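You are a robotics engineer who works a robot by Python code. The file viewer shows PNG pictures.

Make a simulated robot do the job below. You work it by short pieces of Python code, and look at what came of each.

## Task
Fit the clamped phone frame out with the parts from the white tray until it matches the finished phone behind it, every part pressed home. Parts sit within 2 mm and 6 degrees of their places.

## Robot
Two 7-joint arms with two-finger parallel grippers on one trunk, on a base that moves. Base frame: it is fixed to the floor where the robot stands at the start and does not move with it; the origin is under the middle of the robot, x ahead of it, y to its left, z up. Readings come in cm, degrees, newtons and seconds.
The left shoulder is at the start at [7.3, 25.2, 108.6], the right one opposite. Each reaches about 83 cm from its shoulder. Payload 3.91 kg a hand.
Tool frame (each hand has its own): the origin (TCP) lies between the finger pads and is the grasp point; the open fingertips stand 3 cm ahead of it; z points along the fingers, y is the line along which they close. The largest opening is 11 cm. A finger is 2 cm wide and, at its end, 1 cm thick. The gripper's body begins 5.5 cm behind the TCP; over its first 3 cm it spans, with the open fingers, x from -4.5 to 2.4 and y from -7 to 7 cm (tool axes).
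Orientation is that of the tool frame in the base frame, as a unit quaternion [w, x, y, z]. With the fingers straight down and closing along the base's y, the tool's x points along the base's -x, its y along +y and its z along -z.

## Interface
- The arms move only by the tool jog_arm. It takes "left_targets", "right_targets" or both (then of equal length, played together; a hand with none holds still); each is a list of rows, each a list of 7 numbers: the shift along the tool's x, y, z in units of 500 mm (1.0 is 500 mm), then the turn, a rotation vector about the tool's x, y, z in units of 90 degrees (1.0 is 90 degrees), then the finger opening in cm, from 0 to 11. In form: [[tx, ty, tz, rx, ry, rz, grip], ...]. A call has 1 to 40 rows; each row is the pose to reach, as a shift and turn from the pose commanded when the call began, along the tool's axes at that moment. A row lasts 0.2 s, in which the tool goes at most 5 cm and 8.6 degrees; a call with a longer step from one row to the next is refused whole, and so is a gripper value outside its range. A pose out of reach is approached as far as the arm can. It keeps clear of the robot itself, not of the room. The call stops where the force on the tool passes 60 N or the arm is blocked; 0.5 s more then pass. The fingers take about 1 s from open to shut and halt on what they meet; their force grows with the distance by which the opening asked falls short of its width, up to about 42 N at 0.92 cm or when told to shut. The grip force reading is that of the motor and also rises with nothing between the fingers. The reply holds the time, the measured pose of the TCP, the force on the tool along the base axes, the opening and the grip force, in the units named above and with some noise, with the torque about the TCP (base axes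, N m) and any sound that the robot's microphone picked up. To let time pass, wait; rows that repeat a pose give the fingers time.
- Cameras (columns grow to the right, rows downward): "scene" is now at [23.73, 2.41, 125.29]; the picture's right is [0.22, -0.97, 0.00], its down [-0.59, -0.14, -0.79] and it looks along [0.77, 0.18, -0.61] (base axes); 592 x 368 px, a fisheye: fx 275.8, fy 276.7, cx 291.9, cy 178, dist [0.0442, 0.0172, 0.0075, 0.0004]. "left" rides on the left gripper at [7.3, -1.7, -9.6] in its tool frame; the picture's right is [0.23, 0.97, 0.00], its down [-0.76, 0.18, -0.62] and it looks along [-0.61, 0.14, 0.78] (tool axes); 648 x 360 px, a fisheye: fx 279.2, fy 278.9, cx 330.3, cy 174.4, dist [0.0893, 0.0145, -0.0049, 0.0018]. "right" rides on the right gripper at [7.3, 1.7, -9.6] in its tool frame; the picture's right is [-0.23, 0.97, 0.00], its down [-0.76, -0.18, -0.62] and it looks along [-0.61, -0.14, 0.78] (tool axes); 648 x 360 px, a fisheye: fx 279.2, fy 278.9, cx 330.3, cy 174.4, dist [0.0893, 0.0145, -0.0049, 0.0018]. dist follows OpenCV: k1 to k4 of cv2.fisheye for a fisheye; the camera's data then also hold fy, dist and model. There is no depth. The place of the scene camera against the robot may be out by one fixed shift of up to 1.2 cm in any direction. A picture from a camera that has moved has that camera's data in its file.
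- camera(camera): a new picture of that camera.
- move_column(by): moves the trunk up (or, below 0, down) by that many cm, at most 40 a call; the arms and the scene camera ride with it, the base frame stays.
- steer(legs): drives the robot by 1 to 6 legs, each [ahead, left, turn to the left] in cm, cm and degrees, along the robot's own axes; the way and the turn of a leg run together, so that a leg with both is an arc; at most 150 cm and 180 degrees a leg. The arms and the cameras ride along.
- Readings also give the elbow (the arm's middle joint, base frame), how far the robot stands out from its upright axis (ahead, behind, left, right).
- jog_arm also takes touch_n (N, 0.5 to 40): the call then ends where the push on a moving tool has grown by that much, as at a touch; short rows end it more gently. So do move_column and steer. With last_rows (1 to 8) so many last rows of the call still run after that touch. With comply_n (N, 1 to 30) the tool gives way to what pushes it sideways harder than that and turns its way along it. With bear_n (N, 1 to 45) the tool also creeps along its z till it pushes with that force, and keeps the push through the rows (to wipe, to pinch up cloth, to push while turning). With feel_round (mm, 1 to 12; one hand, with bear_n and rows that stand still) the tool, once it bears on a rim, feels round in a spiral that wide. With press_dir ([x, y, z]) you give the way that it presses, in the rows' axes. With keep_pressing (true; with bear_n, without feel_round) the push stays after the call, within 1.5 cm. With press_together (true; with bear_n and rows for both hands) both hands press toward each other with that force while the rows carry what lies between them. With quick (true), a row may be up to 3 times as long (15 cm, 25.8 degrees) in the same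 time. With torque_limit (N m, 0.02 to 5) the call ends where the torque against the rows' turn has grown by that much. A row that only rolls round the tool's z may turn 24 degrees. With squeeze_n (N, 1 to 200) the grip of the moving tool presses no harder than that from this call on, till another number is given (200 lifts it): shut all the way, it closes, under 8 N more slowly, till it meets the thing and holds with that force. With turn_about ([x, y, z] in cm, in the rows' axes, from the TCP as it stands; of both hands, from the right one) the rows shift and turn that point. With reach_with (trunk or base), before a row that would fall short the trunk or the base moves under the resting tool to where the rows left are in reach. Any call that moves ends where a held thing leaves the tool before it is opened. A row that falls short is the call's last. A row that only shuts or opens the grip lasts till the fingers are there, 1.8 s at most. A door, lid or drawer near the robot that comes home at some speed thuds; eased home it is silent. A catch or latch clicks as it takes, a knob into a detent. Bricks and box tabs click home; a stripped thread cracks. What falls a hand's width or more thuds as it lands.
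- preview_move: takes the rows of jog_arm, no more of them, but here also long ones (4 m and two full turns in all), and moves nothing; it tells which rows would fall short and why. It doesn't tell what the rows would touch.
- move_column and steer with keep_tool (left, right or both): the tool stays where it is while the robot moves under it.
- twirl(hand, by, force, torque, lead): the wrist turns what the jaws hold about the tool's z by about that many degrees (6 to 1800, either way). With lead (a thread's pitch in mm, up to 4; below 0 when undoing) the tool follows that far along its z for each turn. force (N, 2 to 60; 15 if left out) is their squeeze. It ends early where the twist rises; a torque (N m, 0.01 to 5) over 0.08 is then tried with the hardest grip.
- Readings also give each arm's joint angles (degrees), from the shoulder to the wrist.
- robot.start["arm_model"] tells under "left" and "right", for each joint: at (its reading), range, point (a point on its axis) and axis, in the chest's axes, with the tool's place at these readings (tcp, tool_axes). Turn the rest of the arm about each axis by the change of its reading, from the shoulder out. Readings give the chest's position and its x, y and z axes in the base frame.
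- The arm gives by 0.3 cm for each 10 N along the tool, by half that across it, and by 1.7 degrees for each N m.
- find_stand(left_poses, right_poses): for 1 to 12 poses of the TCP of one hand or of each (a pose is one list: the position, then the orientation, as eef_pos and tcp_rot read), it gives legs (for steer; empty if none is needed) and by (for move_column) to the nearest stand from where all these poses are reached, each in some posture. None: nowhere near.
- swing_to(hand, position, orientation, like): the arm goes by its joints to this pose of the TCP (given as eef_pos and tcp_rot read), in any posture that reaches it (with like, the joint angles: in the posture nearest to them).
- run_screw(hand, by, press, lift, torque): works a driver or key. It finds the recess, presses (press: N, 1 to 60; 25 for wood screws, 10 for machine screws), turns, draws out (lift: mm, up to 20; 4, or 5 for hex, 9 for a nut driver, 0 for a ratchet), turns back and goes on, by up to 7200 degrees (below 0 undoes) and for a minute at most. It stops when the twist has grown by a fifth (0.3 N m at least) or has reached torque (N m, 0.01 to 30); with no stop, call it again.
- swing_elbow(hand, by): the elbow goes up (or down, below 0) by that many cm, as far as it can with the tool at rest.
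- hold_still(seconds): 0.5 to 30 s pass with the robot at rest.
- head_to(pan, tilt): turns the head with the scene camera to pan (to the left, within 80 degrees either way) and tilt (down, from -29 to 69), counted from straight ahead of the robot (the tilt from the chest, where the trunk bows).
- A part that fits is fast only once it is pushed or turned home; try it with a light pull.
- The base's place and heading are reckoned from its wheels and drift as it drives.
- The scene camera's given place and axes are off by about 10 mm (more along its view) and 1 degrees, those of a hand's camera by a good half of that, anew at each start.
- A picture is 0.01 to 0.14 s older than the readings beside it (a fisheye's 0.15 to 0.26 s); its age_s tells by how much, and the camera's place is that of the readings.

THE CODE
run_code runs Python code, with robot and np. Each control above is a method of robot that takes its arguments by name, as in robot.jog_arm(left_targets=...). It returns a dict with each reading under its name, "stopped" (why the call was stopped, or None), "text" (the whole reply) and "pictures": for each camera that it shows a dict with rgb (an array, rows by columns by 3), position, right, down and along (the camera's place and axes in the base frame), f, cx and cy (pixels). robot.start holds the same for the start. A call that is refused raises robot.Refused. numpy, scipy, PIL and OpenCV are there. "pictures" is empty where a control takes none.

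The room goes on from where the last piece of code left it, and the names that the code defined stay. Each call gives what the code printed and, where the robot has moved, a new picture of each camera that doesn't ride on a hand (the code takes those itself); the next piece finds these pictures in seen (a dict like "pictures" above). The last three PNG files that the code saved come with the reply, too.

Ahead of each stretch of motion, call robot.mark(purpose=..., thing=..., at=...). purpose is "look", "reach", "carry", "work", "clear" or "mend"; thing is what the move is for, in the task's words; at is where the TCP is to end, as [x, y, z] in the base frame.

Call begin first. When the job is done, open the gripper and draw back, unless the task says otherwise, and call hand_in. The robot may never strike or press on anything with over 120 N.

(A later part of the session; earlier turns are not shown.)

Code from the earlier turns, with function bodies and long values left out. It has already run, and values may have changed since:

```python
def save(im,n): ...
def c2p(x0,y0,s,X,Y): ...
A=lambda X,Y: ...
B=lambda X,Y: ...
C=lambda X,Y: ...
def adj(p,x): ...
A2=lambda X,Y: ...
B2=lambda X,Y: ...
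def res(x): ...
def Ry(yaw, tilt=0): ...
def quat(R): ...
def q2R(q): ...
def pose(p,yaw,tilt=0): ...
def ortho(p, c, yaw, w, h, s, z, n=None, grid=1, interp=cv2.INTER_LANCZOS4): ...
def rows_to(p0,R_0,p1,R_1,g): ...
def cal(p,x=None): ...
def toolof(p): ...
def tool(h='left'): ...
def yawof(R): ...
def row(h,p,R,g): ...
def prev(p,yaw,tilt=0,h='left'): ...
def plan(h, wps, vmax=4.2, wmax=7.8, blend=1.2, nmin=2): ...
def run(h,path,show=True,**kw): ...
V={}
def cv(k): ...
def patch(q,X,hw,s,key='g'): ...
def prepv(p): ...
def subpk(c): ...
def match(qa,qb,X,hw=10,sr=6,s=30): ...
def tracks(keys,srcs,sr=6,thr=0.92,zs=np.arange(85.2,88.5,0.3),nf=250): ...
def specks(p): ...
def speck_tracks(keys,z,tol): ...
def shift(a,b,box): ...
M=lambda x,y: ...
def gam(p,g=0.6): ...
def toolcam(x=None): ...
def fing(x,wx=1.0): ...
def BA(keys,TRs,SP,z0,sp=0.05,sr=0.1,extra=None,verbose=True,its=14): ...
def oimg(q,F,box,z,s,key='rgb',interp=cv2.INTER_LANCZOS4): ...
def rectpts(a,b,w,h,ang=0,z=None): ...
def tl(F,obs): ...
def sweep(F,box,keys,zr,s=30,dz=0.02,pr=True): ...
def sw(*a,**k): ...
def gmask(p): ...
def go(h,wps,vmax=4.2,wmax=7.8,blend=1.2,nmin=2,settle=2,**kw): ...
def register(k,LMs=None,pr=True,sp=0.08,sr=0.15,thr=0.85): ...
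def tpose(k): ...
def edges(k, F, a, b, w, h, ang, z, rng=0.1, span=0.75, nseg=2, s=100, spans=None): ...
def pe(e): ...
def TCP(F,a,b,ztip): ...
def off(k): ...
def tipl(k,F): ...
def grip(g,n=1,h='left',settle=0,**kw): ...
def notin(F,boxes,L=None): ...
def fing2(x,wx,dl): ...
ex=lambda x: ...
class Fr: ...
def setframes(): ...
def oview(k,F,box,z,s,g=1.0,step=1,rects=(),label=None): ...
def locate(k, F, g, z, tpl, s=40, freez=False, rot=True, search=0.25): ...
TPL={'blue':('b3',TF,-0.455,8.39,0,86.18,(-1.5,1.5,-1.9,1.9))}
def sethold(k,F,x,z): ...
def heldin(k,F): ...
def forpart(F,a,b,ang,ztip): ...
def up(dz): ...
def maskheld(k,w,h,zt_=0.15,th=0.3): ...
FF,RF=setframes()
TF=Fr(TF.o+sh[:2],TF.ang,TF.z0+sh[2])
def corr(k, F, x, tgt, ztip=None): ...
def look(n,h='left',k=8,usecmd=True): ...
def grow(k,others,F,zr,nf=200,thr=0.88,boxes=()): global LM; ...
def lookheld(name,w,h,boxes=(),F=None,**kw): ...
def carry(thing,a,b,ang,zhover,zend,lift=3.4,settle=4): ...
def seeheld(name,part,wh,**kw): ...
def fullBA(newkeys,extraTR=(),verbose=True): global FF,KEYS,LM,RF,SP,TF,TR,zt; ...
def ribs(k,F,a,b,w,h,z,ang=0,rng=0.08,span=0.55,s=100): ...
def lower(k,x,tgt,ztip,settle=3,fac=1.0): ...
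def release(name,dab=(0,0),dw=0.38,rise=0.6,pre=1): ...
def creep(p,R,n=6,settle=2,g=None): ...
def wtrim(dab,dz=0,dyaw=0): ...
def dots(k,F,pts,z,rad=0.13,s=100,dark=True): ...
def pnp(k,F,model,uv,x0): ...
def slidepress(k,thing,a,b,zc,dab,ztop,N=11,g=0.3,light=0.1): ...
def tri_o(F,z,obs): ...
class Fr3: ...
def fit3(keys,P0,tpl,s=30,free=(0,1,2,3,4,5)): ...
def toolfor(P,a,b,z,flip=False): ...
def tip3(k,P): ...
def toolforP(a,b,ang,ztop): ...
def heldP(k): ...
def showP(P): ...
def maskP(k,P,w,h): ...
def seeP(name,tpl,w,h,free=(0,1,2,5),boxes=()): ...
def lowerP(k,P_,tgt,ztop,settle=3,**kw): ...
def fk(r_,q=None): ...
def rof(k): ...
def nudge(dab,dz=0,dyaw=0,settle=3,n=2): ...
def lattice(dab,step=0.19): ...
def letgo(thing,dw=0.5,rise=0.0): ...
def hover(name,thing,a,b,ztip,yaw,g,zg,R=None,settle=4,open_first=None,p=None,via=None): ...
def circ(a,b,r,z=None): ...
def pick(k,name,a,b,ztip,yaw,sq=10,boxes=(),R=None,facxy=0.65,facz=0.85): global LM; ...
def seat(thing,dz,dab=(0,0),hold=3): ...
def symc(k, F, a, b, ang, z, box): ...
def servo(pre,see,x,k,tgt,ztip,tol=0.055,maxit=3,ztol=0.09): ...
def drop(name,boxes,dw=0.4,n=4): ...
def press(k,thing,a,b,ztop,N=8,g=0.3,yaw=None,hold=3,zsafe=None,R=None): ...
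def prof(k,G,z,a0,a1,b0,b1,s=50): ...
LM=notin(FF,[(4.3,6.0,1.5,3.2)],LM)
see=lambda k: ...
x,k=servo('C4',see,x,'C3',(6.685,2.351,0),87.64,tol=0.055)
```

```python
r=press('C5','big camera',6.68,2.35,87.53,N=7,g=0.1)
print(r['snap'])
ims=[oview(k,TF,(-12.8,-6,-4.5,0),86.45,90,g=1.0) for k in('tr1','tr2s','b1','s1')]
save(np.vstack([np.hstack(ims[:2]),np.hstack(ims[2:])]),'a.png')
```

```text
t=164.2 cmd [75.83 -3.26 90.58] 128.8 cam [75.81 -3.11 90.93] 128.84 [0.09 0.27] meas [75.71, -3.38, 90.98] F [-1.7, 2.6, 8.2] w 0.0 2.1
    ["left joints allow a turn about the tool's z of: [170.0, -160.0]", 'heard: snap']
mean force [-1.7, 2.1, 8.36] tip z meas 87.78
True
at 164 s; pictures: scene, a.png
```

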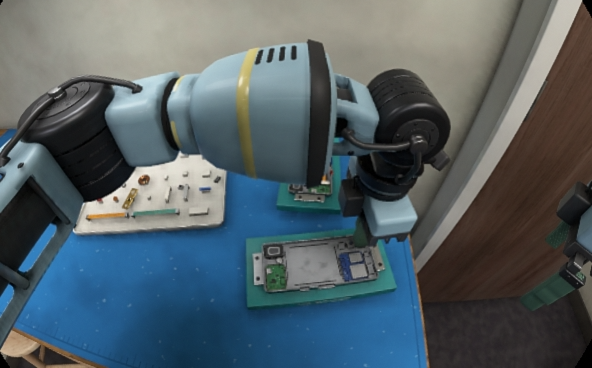

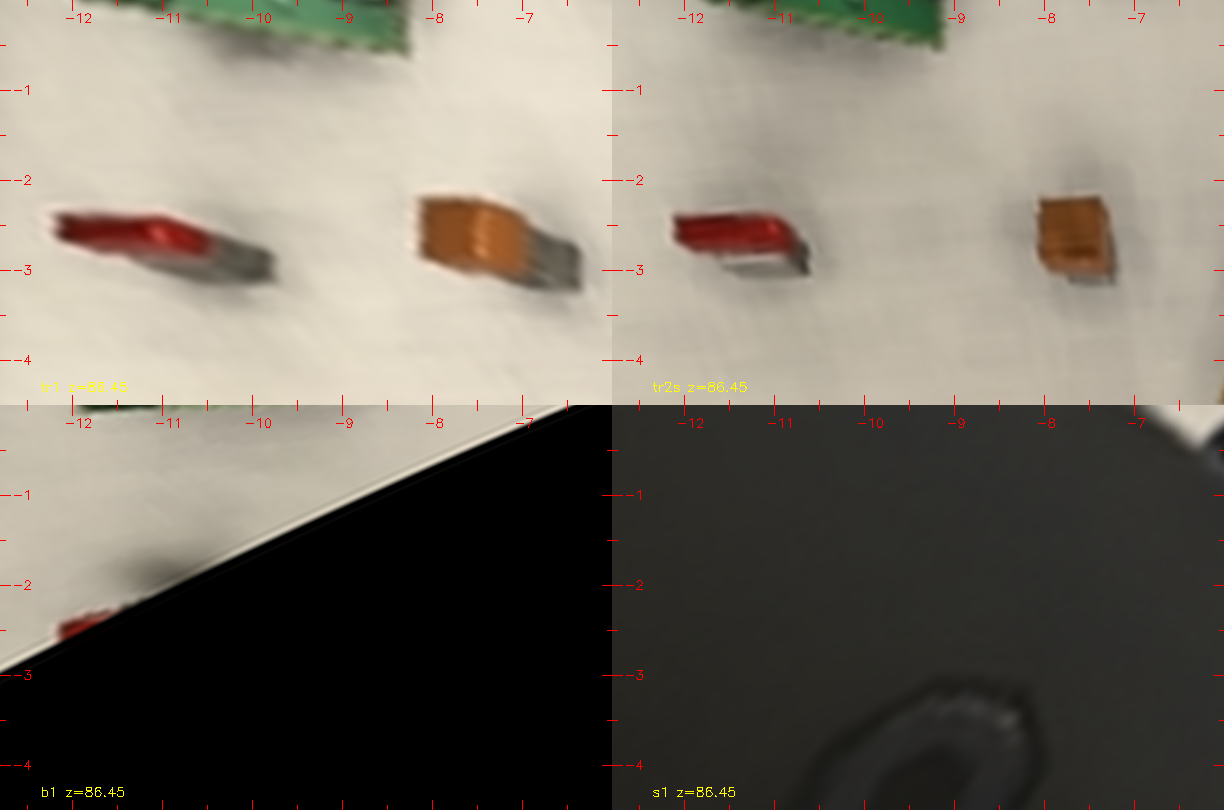

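```python
LM=notin(FF,[(5.7,7.6,1.4,3.3)],LM)
r=hover('o1','orange sensor',-7.74-0.52,-2.52+0.1,87.25,130,1.6,86.4)
ims=[]
for k in('o1','tr2s','tr1'):
    ims.append(oview(k,TF,(-9,-6.4,-3.8,-1.3),86.47,170,g=0.9,rects=[(-7.74,-2.52,0.68,0.68,0)]))
    pe(edges(k,TF,-7.74,-2.52,0.68,0.68,0,86.47,rng=0.1))
save(np.hstack(ims),'a.png');save(V['o1']['rgb'],'b.png')
```

```text
t=167.9 cmd [59.   39.4  90.41] 130.0 cam [58.69 39.14 90.42] 129.78 [-0.15  0.08] meas [58.71, 39.21, 90.5] F [-0.7, 0.1, 0.3] w 1.61 0.0
    ["left joints allow a turn about the tool's z of: [130.0, -210.0]"]
[119.2, 65.6, -89.3, 102.0, -90.4, 90.3, -39.9]
o1: n=40 med=0.37 bad=12 tool [58.814 39.17  90.539] 129.82 tilt [-0.14 -0.02] | vis-cmd [-0.186 -0.231  0.128] vis-cam [-0.186 -0.231  0.128] tip-cmd [-0.193 -0.233  0.128]
(array([-8.206, -2.718, 87.378]), np.float64(89.82))
L: -0.007(10) -0.016(10)  R: -0.024(5) +0.012(3)  B: +0.068(13) +0.083(16)  T: -0.053(6) -0.073(7)
L: -0.019(15) -0.030(17)  R: +0.045(5) +0.080(9)  B: +0.003(4) +0.019(8)  T: -0.039(19) -0.023(18)
L: +0.028(17) +0.030(16)  R: -0.104(6) -0.066(4)  B: +0.084(19) +0.080(4)  T: -0.023(21) -0.024(20)
at 168 s; pictures: scene, a.png, b.png
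```

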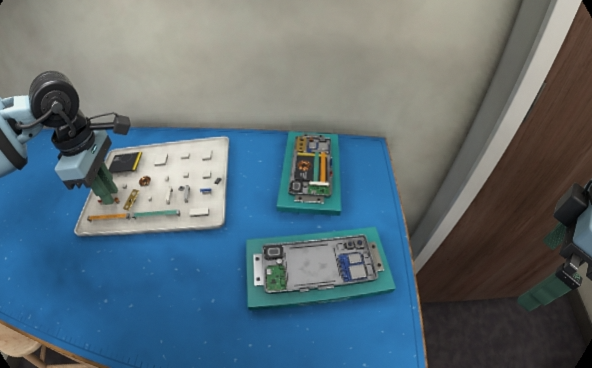

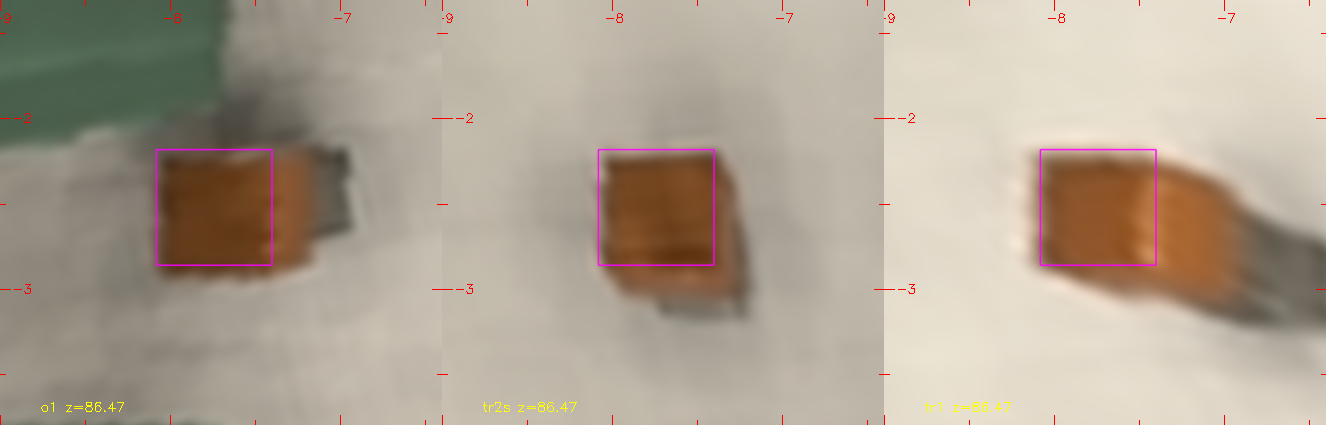

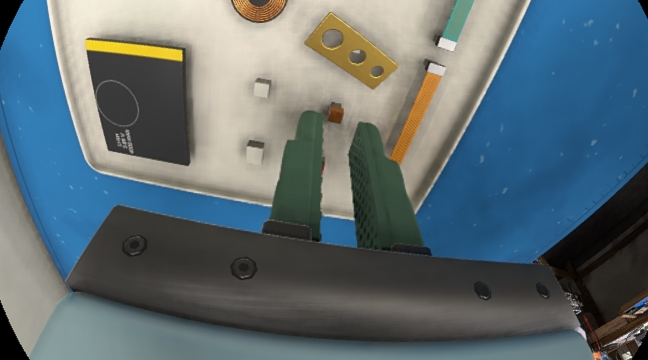

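```python
r=pick('o1','o2',-8.24,-2.57,86.40,130,boxes=[(-8.4,-7.0,-3.2,-1.9)],facz=0.6)
save(oview('o2',TF,(-10,-5.5,-4.5,-0.5),86.5,200,g=0.7,rects=[(-7.72,-2.58,0.68,0.68,0)]),'a.png')
pe(edges('o2',TF,-7.72,-2.58,0.68,0.68,0,86.5,rng=0.1))
```

```text
t=170.5 cmd [59.02 39.44 89.48] 130.1 cam [58.99 39.42 89.41] 130.17 [ 0.04 -0.02] meas [58.93, 39.43, 89.41] F [-0.1, 0.7, 0.4] w 0.63 9.3
    ["left joints allow a turn about the tool's z of: [130.0, -210.0]"]
o2: n=39 med=0.34 bad=14 tool [58.988 39.358 89.462] 130.11 tilt [ 0.   -0.16] | vis-cmd [-0.035 -0.083 -0.023] vis-cam [-0.035 -0.083 -0.023] tip-cmd [-0.035 -0.091 -0.023]
(array([-8.228, -2.462, 86.301]), np.float64(90.11))
L: +0.017(8) +0.004(7)  R: -0.008(8) -0.024(7)  B: -0.090(3) -0.106(3)  T: +0.010(8) +0.060(6)
at 171 s; pictures: scene, a.png
```

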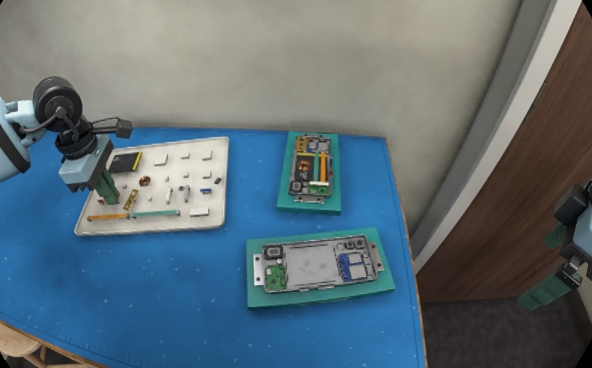

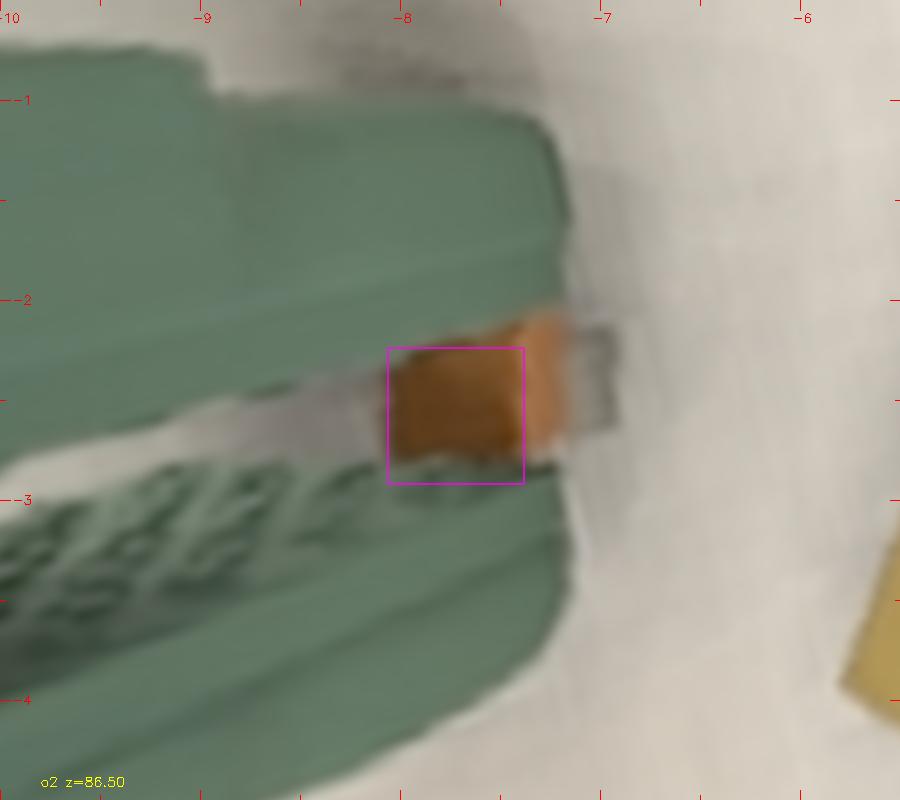

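```python
sethold('o2',TF,(-7.735,-2.462,0.1),86.5)
TPL['org']=('o2',TF,-7.735,-2.462,0.1,86.5,(-0.3,0.52,-0.25,0.2))
r=carry('orange sensor',7.229+0.04,0.40,0,87.97,87.45)
x=seeheld('o3','org',(0.9,0.9),rot=False)
save(oview('o3',FF,(4,10,-2.5,3.5),87.1,150,g=0.8,rects=[(7.229,0.40,0.89,0.89,0),rectpts(x[0],x[1],0.68,0.68,x[2],x[3])]),'a.png')
```

```text
in hand [0.493 0.001 2.802] -180.01
t=174.4 cmd [74.35 -4.66 91.17] 128.8 cam [74.21 -4.87 91.03] 128.71 [ 0.09 -0.32] meas [74.24, -4.82, 91.13] F [-0.7, 0.1, 1.0] w 0.63 10.4
    ["left joints allow a turn about the tool's z of: [180.0, -160.0]"]
[121.2, 1.0, -89.5, 89.0, -89.0, 90.3, 10.5]
o3: n=60 med=0.21 bad=6 tool [74.347 -4.851 91.077] 128.82 tilt [ 0.11 -0.27] | vis-cmd [ 0.002 -0.195 -0.093] vis-cam [ 0.002 -0.195 -0.093] tip-cmd [ 0.008 -0.209 -0.093]
tips (array([ 6.943,  0.276, 87.877]), np.float64(90.01)) expected [ 7.436  0.275 88.078] 0.0 seen [ 7.276  0.166  0.003 88.078] 0.395
at 174 s; pictures: scene, a.png
```

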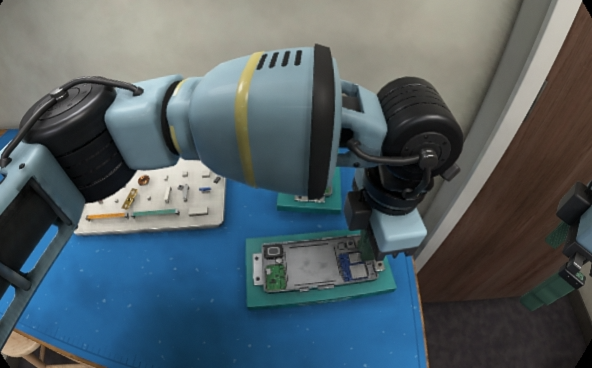

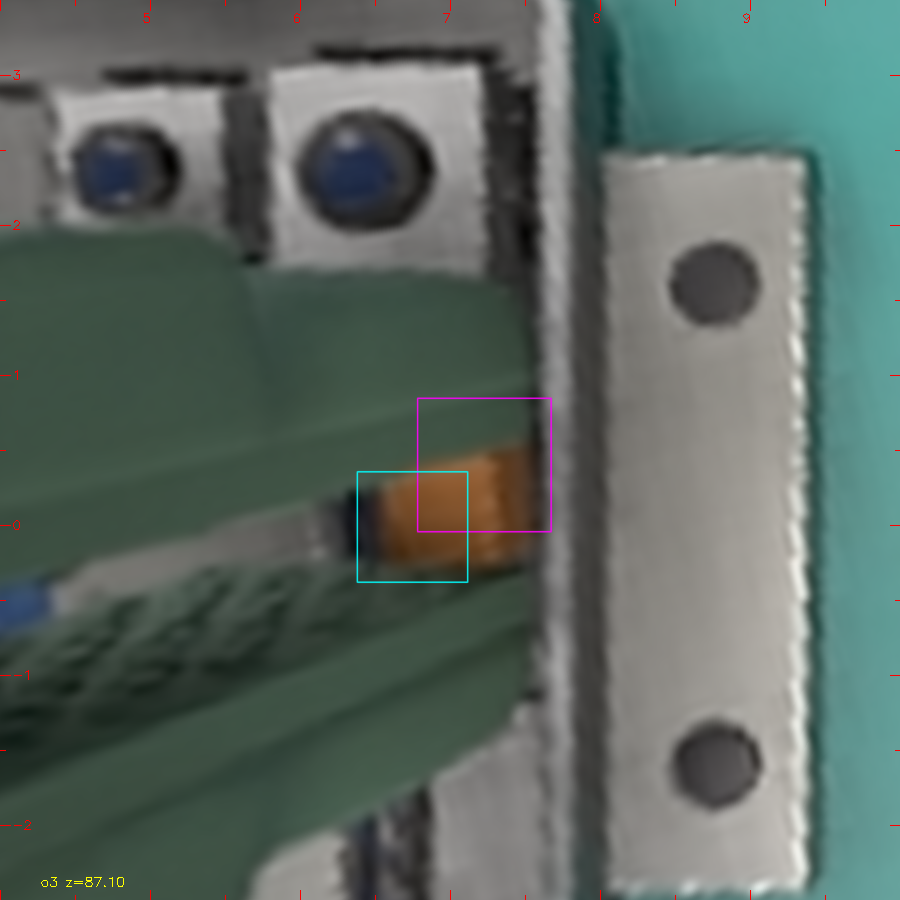

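```python
def seefix(name,wh,**kw):
    lookheld(name,*wh,**kw);hp_,ha=heldin(name,FF);print('tips',tipl(name,FF),'part',hp_.round(3),round(ha,2));return np.array([hp_[0],hp_[1],ha,hp_[2]])
x=np.array([7.436,0.275,0,88.078])
see=lambda k:seefix(k,(0.9,0.9))
x,k=servo('o4',see,x,'o3',(7.225,0.40,0),87.66,tol=0.055)
pe(edges(k,FF,x[0],x[1],0.68,0.68,0,x[3],rng=0.1))
save(oview(k,FF,(4,10,-2.5,3.5),87.1,150,g=0.8,rects=[(7.229,0.40,0.89,0.89,0),rectpts(x[0],x[1],0.68,0.68,x[2],x[3])]),'a.png')
```

```text
lattice (2, 1) gives [-0.203  0.166] wanted [-0.211  0.125]
t=175.7 cmd [74.35 -4.41 90.95] 128.8 cam [74.18 -4.31 90.97] 128.63 [ 0.08 -0.24] meas [74.18, -4.36, 91.03] F [0.5, -0.3, -0.3] w 0.63 10.0
    ["left joints allow a turn about the tool's z of: [180.0, -160.0]"]
o40: n=74 med=0.27 bad=8 tool [74.307 -4.442 90.924] 128.79 tilt [ 0.09 -0.24] | vis-cmd [-0.046 -0.036 -0.029] vis-cam [-0.046 -0.036 -0.029] tip-cmd [-0.041 -0.048 -0.029]
tips (array([ 6.597,  0.501, 87.724]), np.float64(89.98)) part [ 7.09   0.5   87.925] -0.03
lattice (-1, 0) gives [ 0.098 -0.133] wanted [ 0.135 -0.1  ]
t=176.8 cmd [74.32 -4.55 90.89] 128.8 cam [74.24 -4.5  90.76] 128.69 [ 0.12 -0.14] meas [74.17, -4.54, 91.02] F [0.4, 0.4, -0.7] w 0.63 9.4
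    ["left joints allow a turn about the tool's z of: [180.0, -160.0]"]
o41: n=69 med=0.23 bad=5 tool [74.279 -4.599 90.816] 128.79 tilt [ 0.14 -0.22] | vis-cmd [-0.036 -0.052 -0.073] vis-cam [-0.036 -0.052 -0.073] tip-cmd [-0.029 -0.064 -0.073]
tips (array([ 6.703,  0.384, 87.616]), np.float64(89.98)) part [ 7.195  0.382 87.817] -0.03
L: +0.015(5) +0.006(5)  R: +0.048(3) +0.022(4)  B: +0.024(3) -0.011(5)  T: -0.102(5) -0.036(7)
at 177 s; pictures: scene, a.png
```

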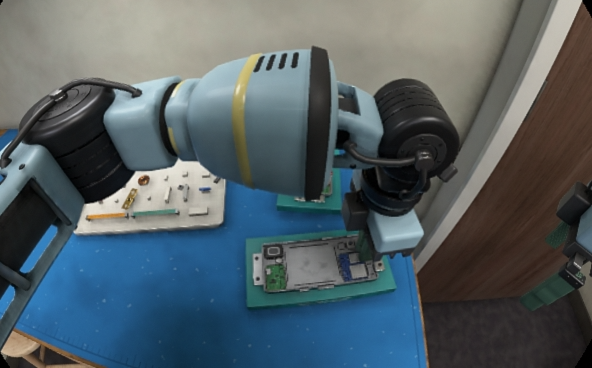

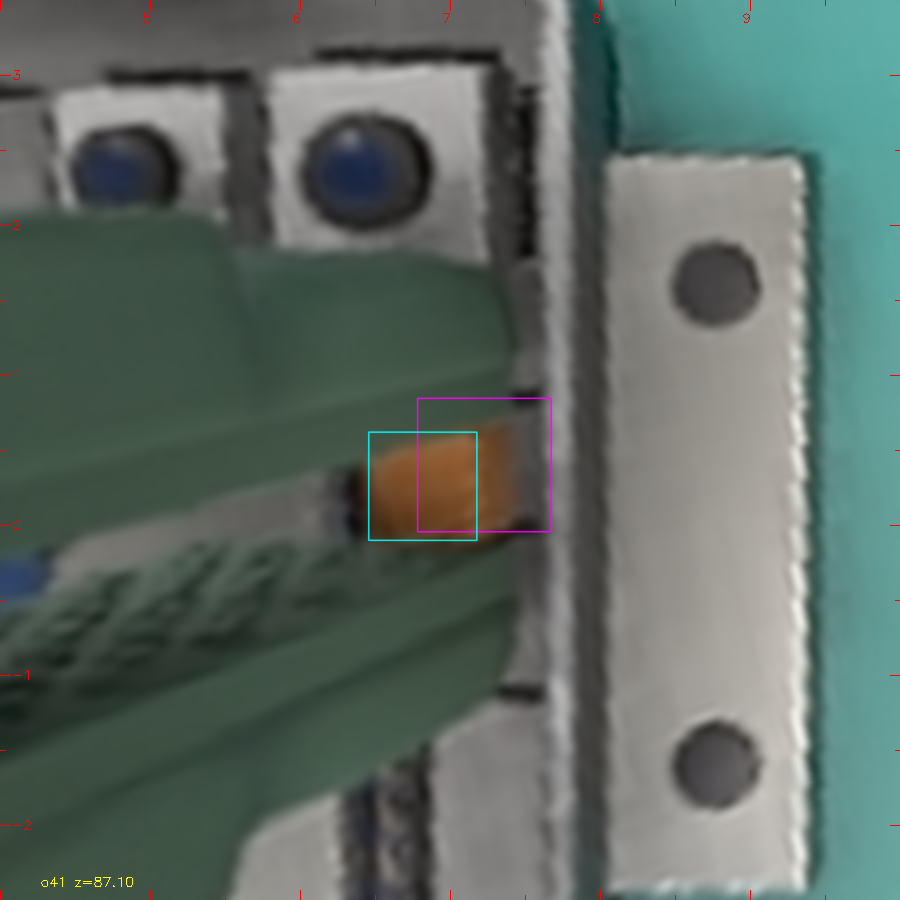

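```python
r=drop('o5',[(6.6,7.8,-0.2,1.0)])
pe(edges('o5',FF,7.229,0.40,0.68,0.68,0,87.43,rng=0.1))
save(oview('o5',FF,(5.5,9,-1.5,2),87.43,220,g=0.7,rects=[rectpts(7.229,0.40,0.89,0.89,0,87.1),rectpts(7.229,0.40,0.68,0.68,0,87.43)]),'a.png')
```

```text
t=177.8 cmd [74.32 -4.55 90.89] 128.8 cam [74.23 -4.5  90.76] 128.69 [ 0.11 -0.15] meas [74.17, -4.54, 91.02] F [-0.1, -0.1, -0.1] w 1.03 0.1
    ["left joints allow a turn about the tool's z of: [180.0, -160.0]"]
o5: n=69 med=0.26 bad=7 tool [74.274 -4.597 90.814] 128.78 tilt [ 0.12 -0.23] | vis-cmd [-0.041 -0.05  -0.075] vis-cam [-0.041 -0.05  -0.075] tip-cmd [-0.035 -0.062 -0.075]
(array([ 6.698,  0.38 , 87.614]), np.float64(89.97))
L: +0.029(6) +0.028(5)  R: +0.018(7) +0.005(7)  B: -0.001(9) -0.008(14)  T: +0.100(6) +0.088(9)
at 178 s; pictures: scene, a.png
```

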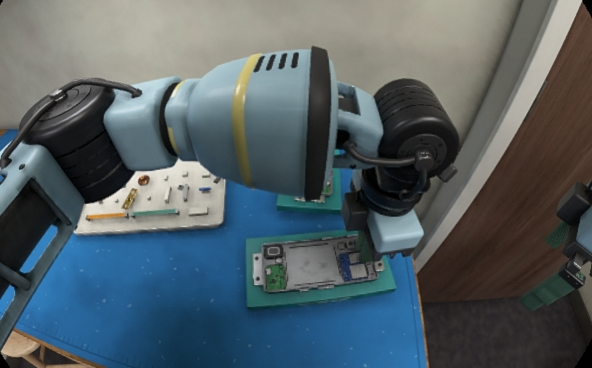

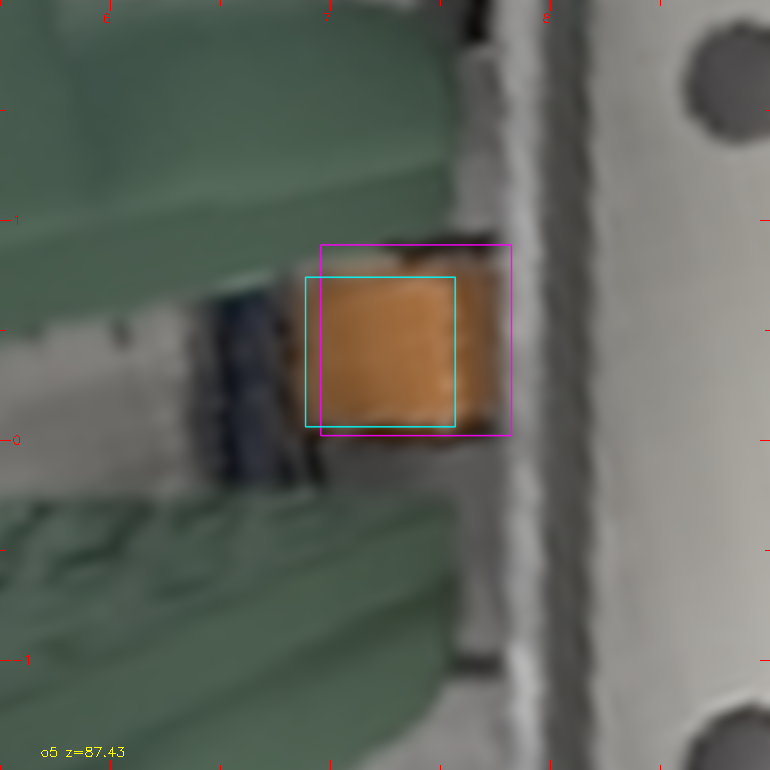

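```python
r=press('o5','orange sensor',6.68,0.38,87.43,N=7,g=0.1)
print(r['snap'])
ims=[oview(k,TF,(10,15,-2.5,3),85.72,110,g=1.0,rects=[(12.75,0.55,0.8,1.5,-27)]) for k in('tr1','C1','C2','m1','B1','L1')]
save(np.vstack([np.hstack(ims[:3]),np.hstack(ims[3:])]),'a.png')
```

```text
t=180.2 cmd [74.3  -4.53 90.54] 128.8 cam [74.13 -4.63 90.76] 128.61 [ 0.01 -0.31] meas [74.24, -4.56, 90.72] F [0.0, 0.2, 2.7] w 0.0 18.6
    ["left joints allow a turn about the tool's z of: [180.0, -160.0]", 'heard: snap']
mean force [0.15, 0.02, 3.46] tip z meas 87.52
True
at 180 s; pictures: scene, a.png
```

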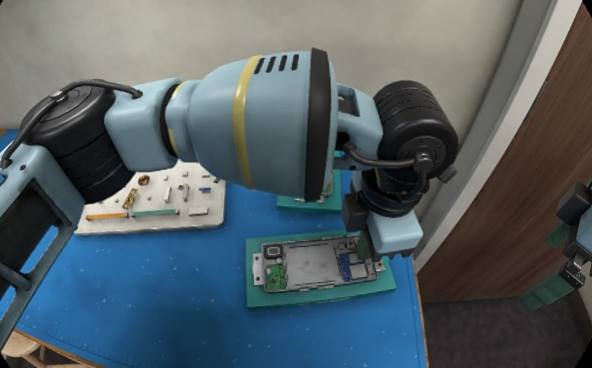

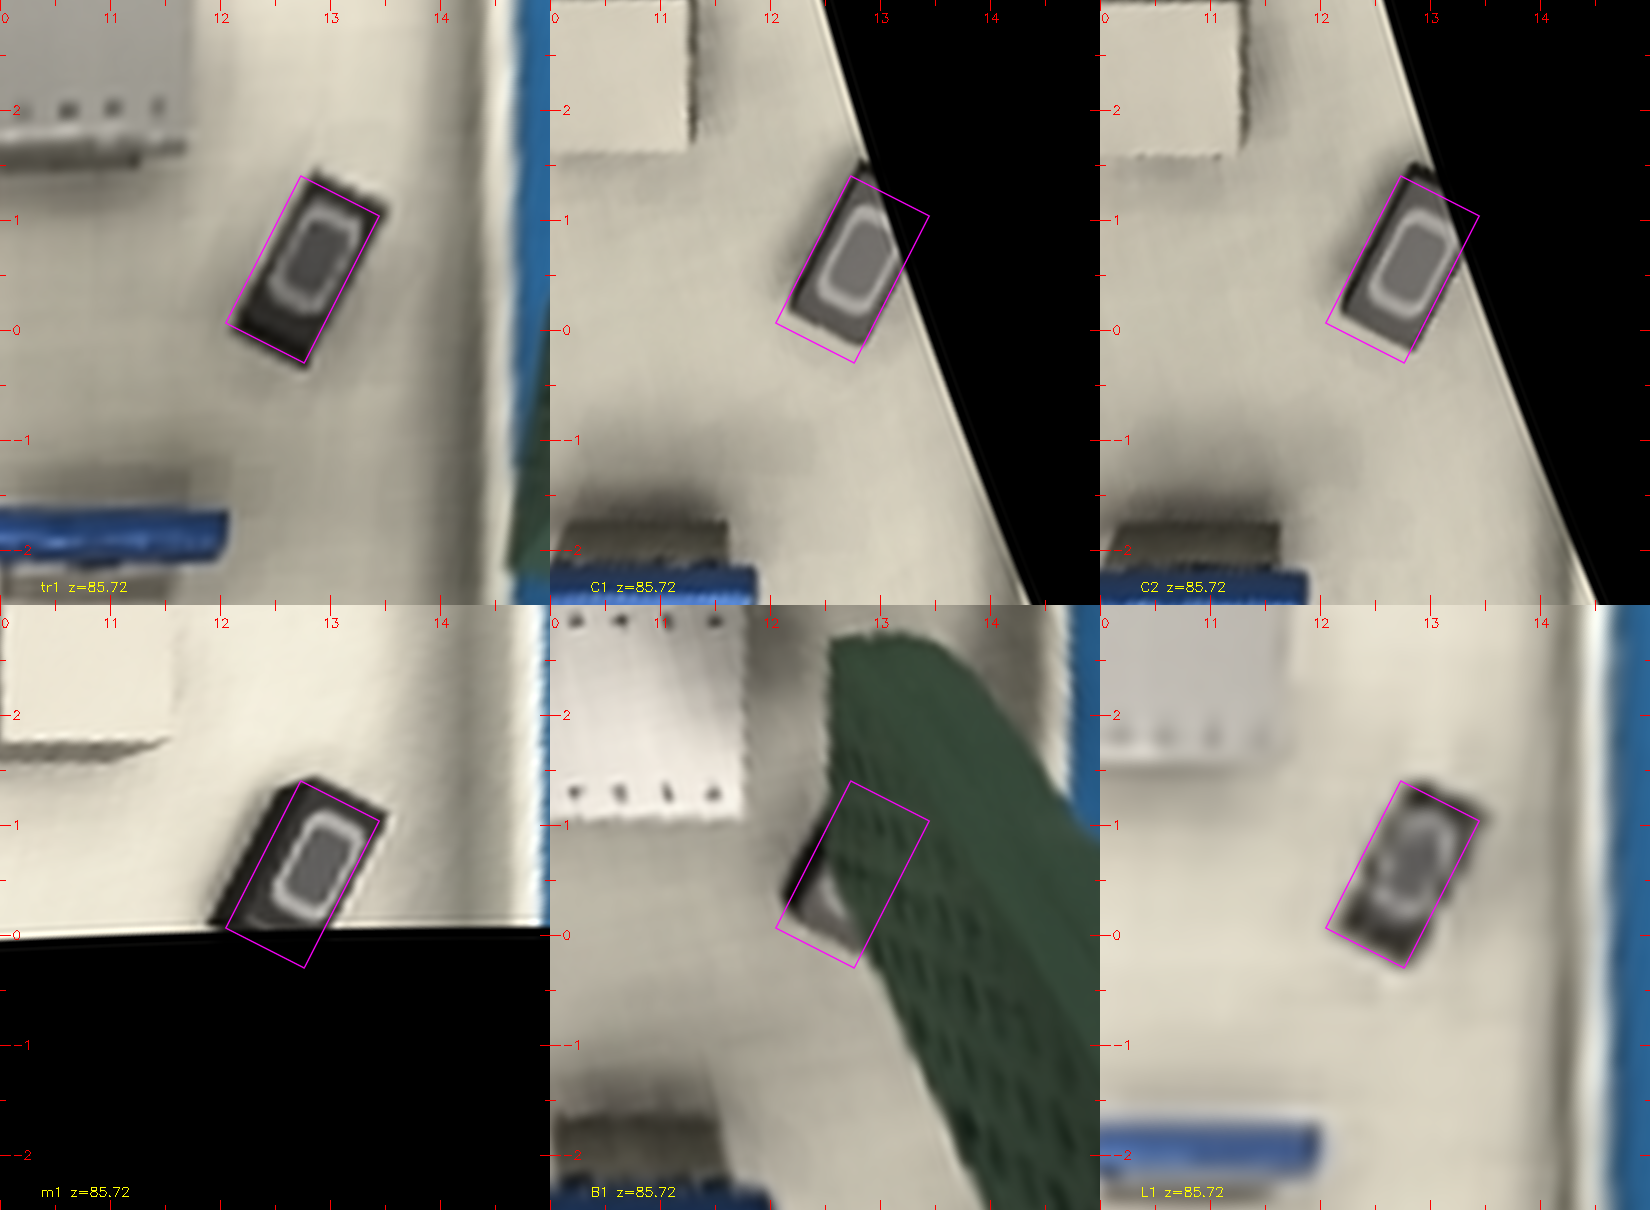

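```python
LM=notin(FF,[(6.6,7.8,-0.2,1.0)],LM)
r=hover('e1','earpiece',12.36,0.87+0.08,86.9,103,2.0,85.6)
print(symc('e1',TF,12.85,0.62,-27,85.73,(-0.36,0.36,-0.62,0.62)))
save(oview('e1',TF,(9,16,-3,4),85.73,130,g=0.9,rects=[(12.85,0.62,0.75,1.42,-27)]),'a.png');save(V['e1']['rgb'],'b.png')
```

```text
t=183.1 cmd [74.84 25.77 90.06] 103.0 cam [74.58 25.67 89.97] 103.07 [-0.09 -0.03] meas [74.6, 25.68, 90.09] F [0.5, -1.3, 0.5] w 1.99 0.0
    ["left joints allow a turn about the tool's z of: [120.0, -220.0]"]
[118.3, 33.5, -88.9, 84.0, -91.2, 90.2, -52.7]
e1: n=26 med=0.32 bad=5 tool [74.662 25.609 90.012] 102.88 tilt [-0.11 -0.09] | vis-cmd [-0.174 -0.163 -0.049] vis-cam [-0.174 -0.163 -0.049] tip-cmd [-0.18  -0.167 -0.049]
(array([12.373,  0.705, 86.851]), np.float64(62.88))
(np.float64(12.849), np.float64(0.639), np.float32(0.938))
at 183 s; pictures: scene, a.png, b.png
```

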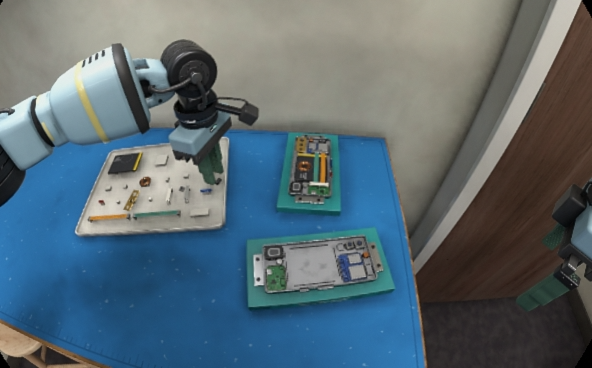

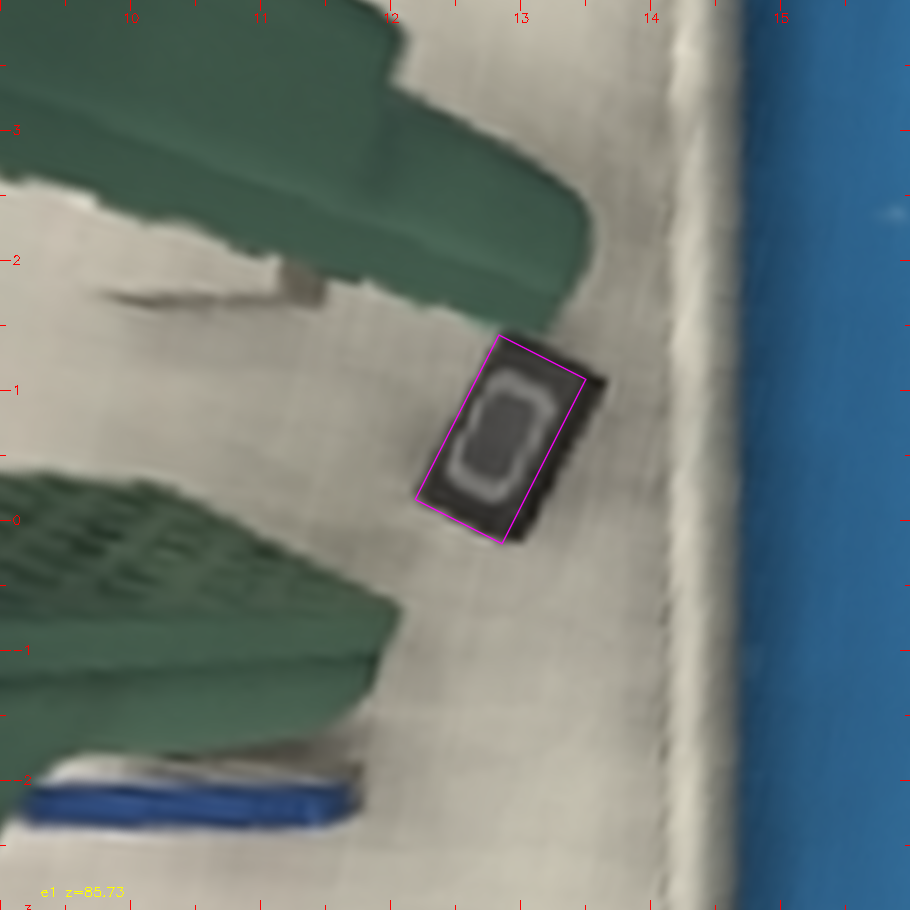

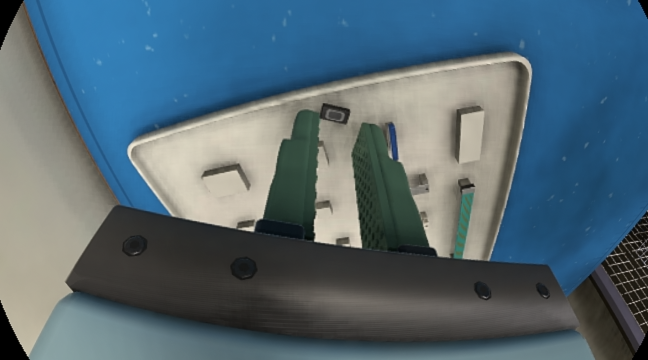

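```python
pe(edges('e1',TF,12.85,0.635,0.75,1.42,-27,85.73,rng=0.08))
TPL['ear']=('e1',TF,12.85,0.637,-27,85.73,(-0.36,0.36,-0.62,0.5))
r=pick('e1','e2',12.37,0.87,85.62,103,boxes=[(12,13.8,-0.3,1.6)],facz=1.3)
x,c=locate('e2',TF,(12.85,0.635,-27),85.73,TPL['ear']);print(x,c)
save(oview('e2',TF,(10.5,15,-1.5,3),85.73,200,g=0.8,rects=[(x[0],x[1],0.75,1.42,x[2])]),'a.png')
```

```text
L: +0.017(12) +0.001(18)  R: -0.080(6) -0.078(9)  B: +0.018(19) +0.022(24)  T: +0.070(9) +0.075(13)
t=185.2 cmd [74.9  25.82 88.84] 103.1 cam [74.7  25.85 88.82] 102.92 [-0.22 -0.01] meas [74.82, 25.8, 88.82] F [-0.3, -0.2, 0.5] w 1.42 10.6
    ["left joints allow a turn about the tool's z of: [110.0, -220.0]"]
e2: n=24 med=0.20 bad=3 tool [74.863 25.784 88.776] 102.92 tilt [-0.11 -0.09] | vis-cmd [-0.035 -0.037 -0.068] vis-cam [-0.035 -0.037 -0.068] tip-cmd [-0.041 -0.042 -0.068]
(array([12.367,  0.971, 85.615]), np.float64(62.92))
[ 12.87    0.72  -26.704  85.73 ] 0.949
at 185 s; pictures: scene, a.png
```

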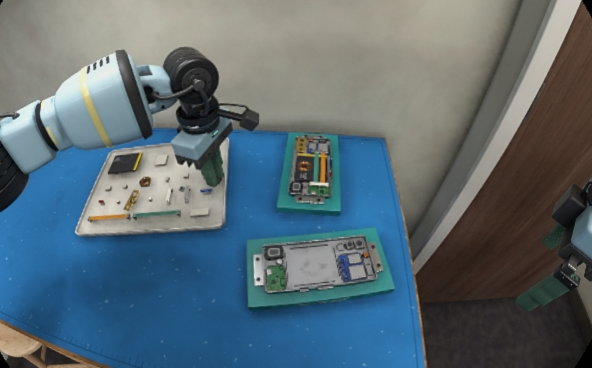

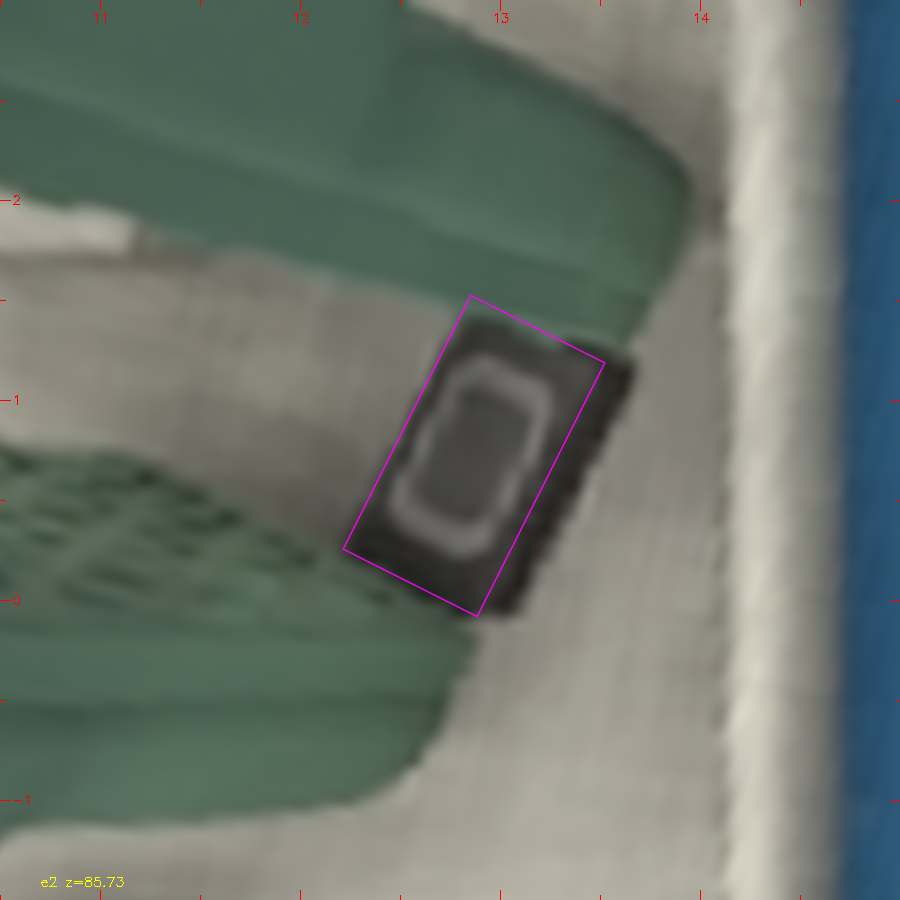

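```python
sethold('e2',TF,(12.875,0.72,-27.0),85.73)
TPL['ear']=('e2',TF,12.875,0.72,-27.0,85.73,(-0.34,0.36,-0.6,0.5))
r=carry('earpiece',7.221,-1.997,0,87.88,87.35)
x=seeheld('e3','ear',(1.0,1.7),rot=False)
save(oview('e3',FF,(4,10,-5,1),87.1,150,g=0.8,rects=[(7.221,-1.997,1.0,1.68,0),rectpts(x[0],x[1],0.78,1.5,x[2],x[3])]),'a.png')
for nm,bx in(('ear',(6.9,7.55,-2.55,-1.45)),('shB',(4.5,6.2,-1.7,-1.2)),('org',(6.8,7.65,0,0.8))):
    try: print(nm,sw(RF,bx,['ref2','fr1','ref1'],(87.0,87.7),dz=0.02))
    except Exception as e: print(nm,e)
```

```text
in hand [ 0.567 -0.007  2.886] -179.92
t=188.3 cmd [72.4  -6.07 91.08] 128.7 cam [72.33 -6.05 91.17] 128.56 [0.12 0.05] meas [72.27, -6.06, 91.14] F [0.3, 0.3, 0.5] w 1.42 11.3
    ["left joints allow a turn about the tool's z of: [180.0, -160.0]"]
[121.7, 1.0, -90.0, 93.3, -88.6, 89.8, 14.8]
e3: n=72 med=0.23 bad=4 tool [72.389 -6.054 91.083] 128.8 tilt [ 0.05 -0.13] | vis-cmd [-0.006  0.014  0.003] vis-cam [-0.006  0.014  0.003] tip-cmd [-0.004  0.007  0.003]
tips (array([ 6.646, -2.001, 87.883]), np.float64(89.99)) expected [ 7.213 -1.994 87.998] 0.07 seen [ 7.213 -1.995  0.074 87.998] 0.985
ear {'ref2/fr1': (87.0, 0.0), 'ref2/ref1': (87.0, 0.54), 'fr1/ref1': (87.0, 0.0)}
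shB {'ref2/fr1': (87.24, 0.18), 'ref2/ref1': (87.28, 0.96), 'fr1/ref1': (87.24, 0.18)}
org {'ref2/fr1': (87.0, 0.0), 'ref2/ref1': (87.24, 0.51), 'fr1/ref1': (87.0, 0.0)}
at 188 s; pictures: scene, a.png
```

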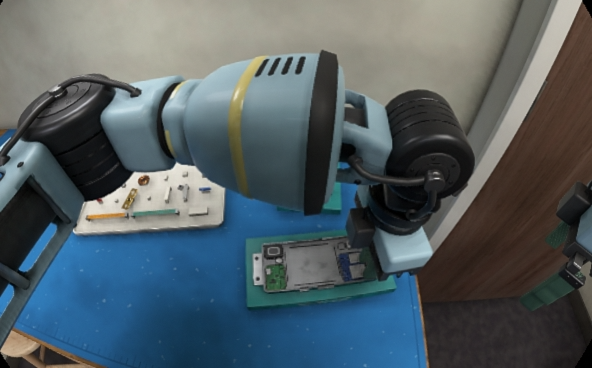

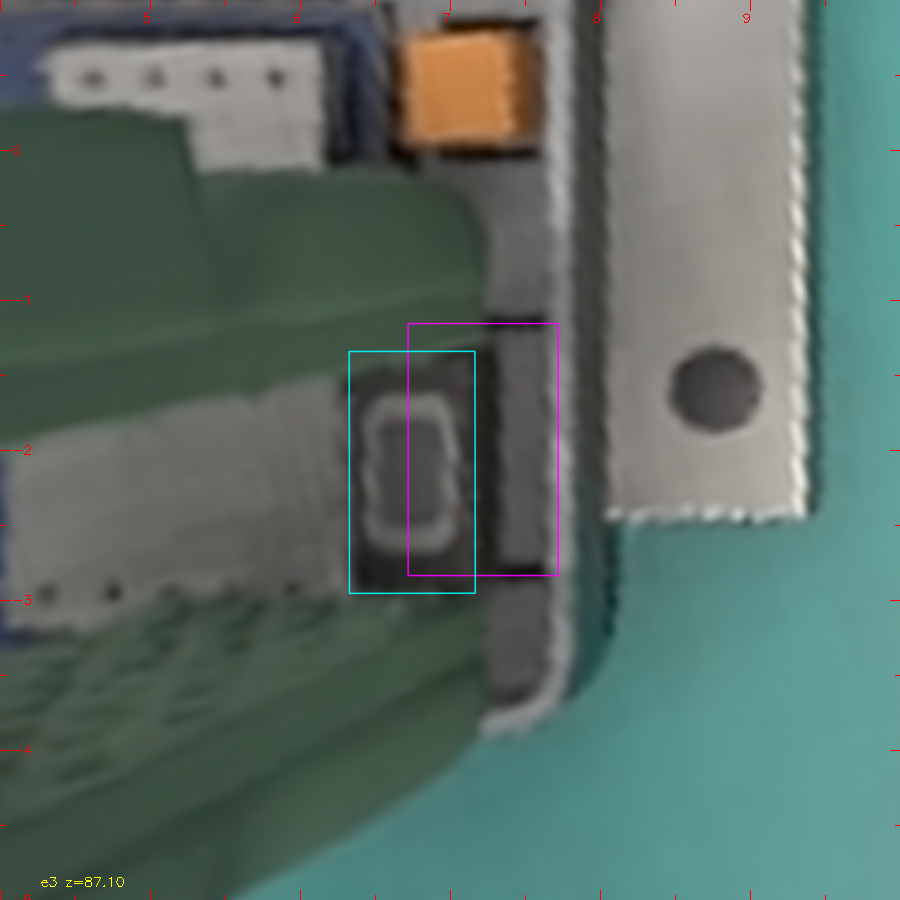

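```python
see=lambda k:seeheld(k,'ear',(1.0,1.7),rot=False)
x,k=servo('e4',see,x,'e3',(7.221,-1.997,0),87.65,tol=0.055)
print(x,k)
```

```text
lattice (0, 0) gives [0. 0.] wanted [ 0.008 -0.002]
t=189.6 cmd [72.4  -6.07 90.85] 128.7 cam [72.23 -5.97 90.9 ] 128.6 [ 0.1  -0.11] meas [72.33, -6.07, 90.7] F [0.0, 0.3, 0.5] w 1.42 10.7
    ["left joints allow a turn about the tool's z of: [180.0, -160.0]"]
e40: n=65 med=0.25 bad=5 tool [72.413 -6.13  90.819] 128.77 tilt [ 0.12 -0.18] | vis-cmd [ 0.017 -0.061 -0.028] vis-cam [ 0.017 -0.061 -0.028] tip-cmd [ 0.024 -0.071 -0.028]
tips (array([ 6.725, -2.029, 87.619]), np.float64(89.96)) expected [ 7.291 -2.022 87.735] 0.05 seen [ 7.29  -2.024  0.048 87.735] 0.985
lattice (1, 1) gives [-0.106  0.032] wanted [-0.069  0.027]
t=190.7 cmd [72.36 -5.98 90.85] 128.7 cam [72.24 -6.03 90.93] 128.59 [ 0.16 -0.05] meas [72.27, -6.04, 90.76] F [-0.6, 0.3, 0.4] w 1.42 10.8
    ["left joints allow a turn about the tool's z of: [180.0, -160.0]"]
e41: n=65 med=0.24 bad=5 tool [72.356 -6.058 90.825] 128.77 tilt [ 0.08 -0.19] | vis-cmd [-0.003 -0.08  -0.022] vis-cam [-0.003 -0.08  -0.022] tip-cmd [ 0.001 -0.09  -0.022]
tips (array([ 6.632, -2.03 , 87.625]), np.float64(89.97)) expected [ 7.198 -2.023 87.741] 0.05 seen [ 7.198 -2.024  0.05  87.741] 0.985
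[ 7.198 -2.024  0.05  87.741] e41
at 191 s; pictures: scene
```

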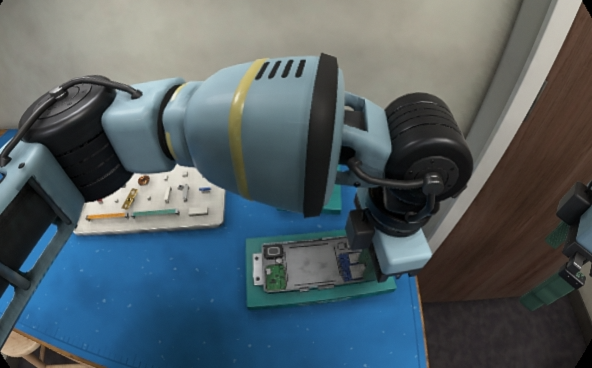

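```python
r=drop('e5',[(6.6,7.8,-3,-1.0)])
for z in(87.25,87.35): print(locate('e5',FF,(7.2,-2.0,0),z,TPL['ear'],rot=True))
save(oview('e5',FF,(5.0,9,-4,0),87.3,220,g=0.7,rects=[rectpts(7.221,-1.997,1.0,1.68,0,87.1),rectpts(7.2,-2.02,0.78,1.5,0,87.3)]),'a.png')
```

```text
t=191.7 cmd [72.36 -5.98 90.85] 128.7 cam [72.15 -5.86 90.85] 128.56 [ 0.12 -0.14] meas [72.25, -6.01, 90.77] F [0.5, -0.2, 0.4] w 1.83 0.1
    ["left joints allow a turn about the tool's z of: [180.0, -160.0]"]
e5: n=71 med=0.23 bad=4 tool [72.301 -5.968 90.816] 128.78 tilt [ 0.06 -0.16] | vis-cmd [-0.059  0.01  -0.031] vis-cam [-0.059  0.01  -0.031] tip-cmd [-0.055  0.001 -0.031]
(array([ 6.525, -2.017, 87.616]), np.float64(89.97))
(array([ 7.203, -2.051,  1.356, 87.25 ]), np.float32(0.905))
(array([ 7.251, -2.033,  1.514, 87.35 ]), np.float32(0.897))
at 192 s; pictures: scene, a.png
```

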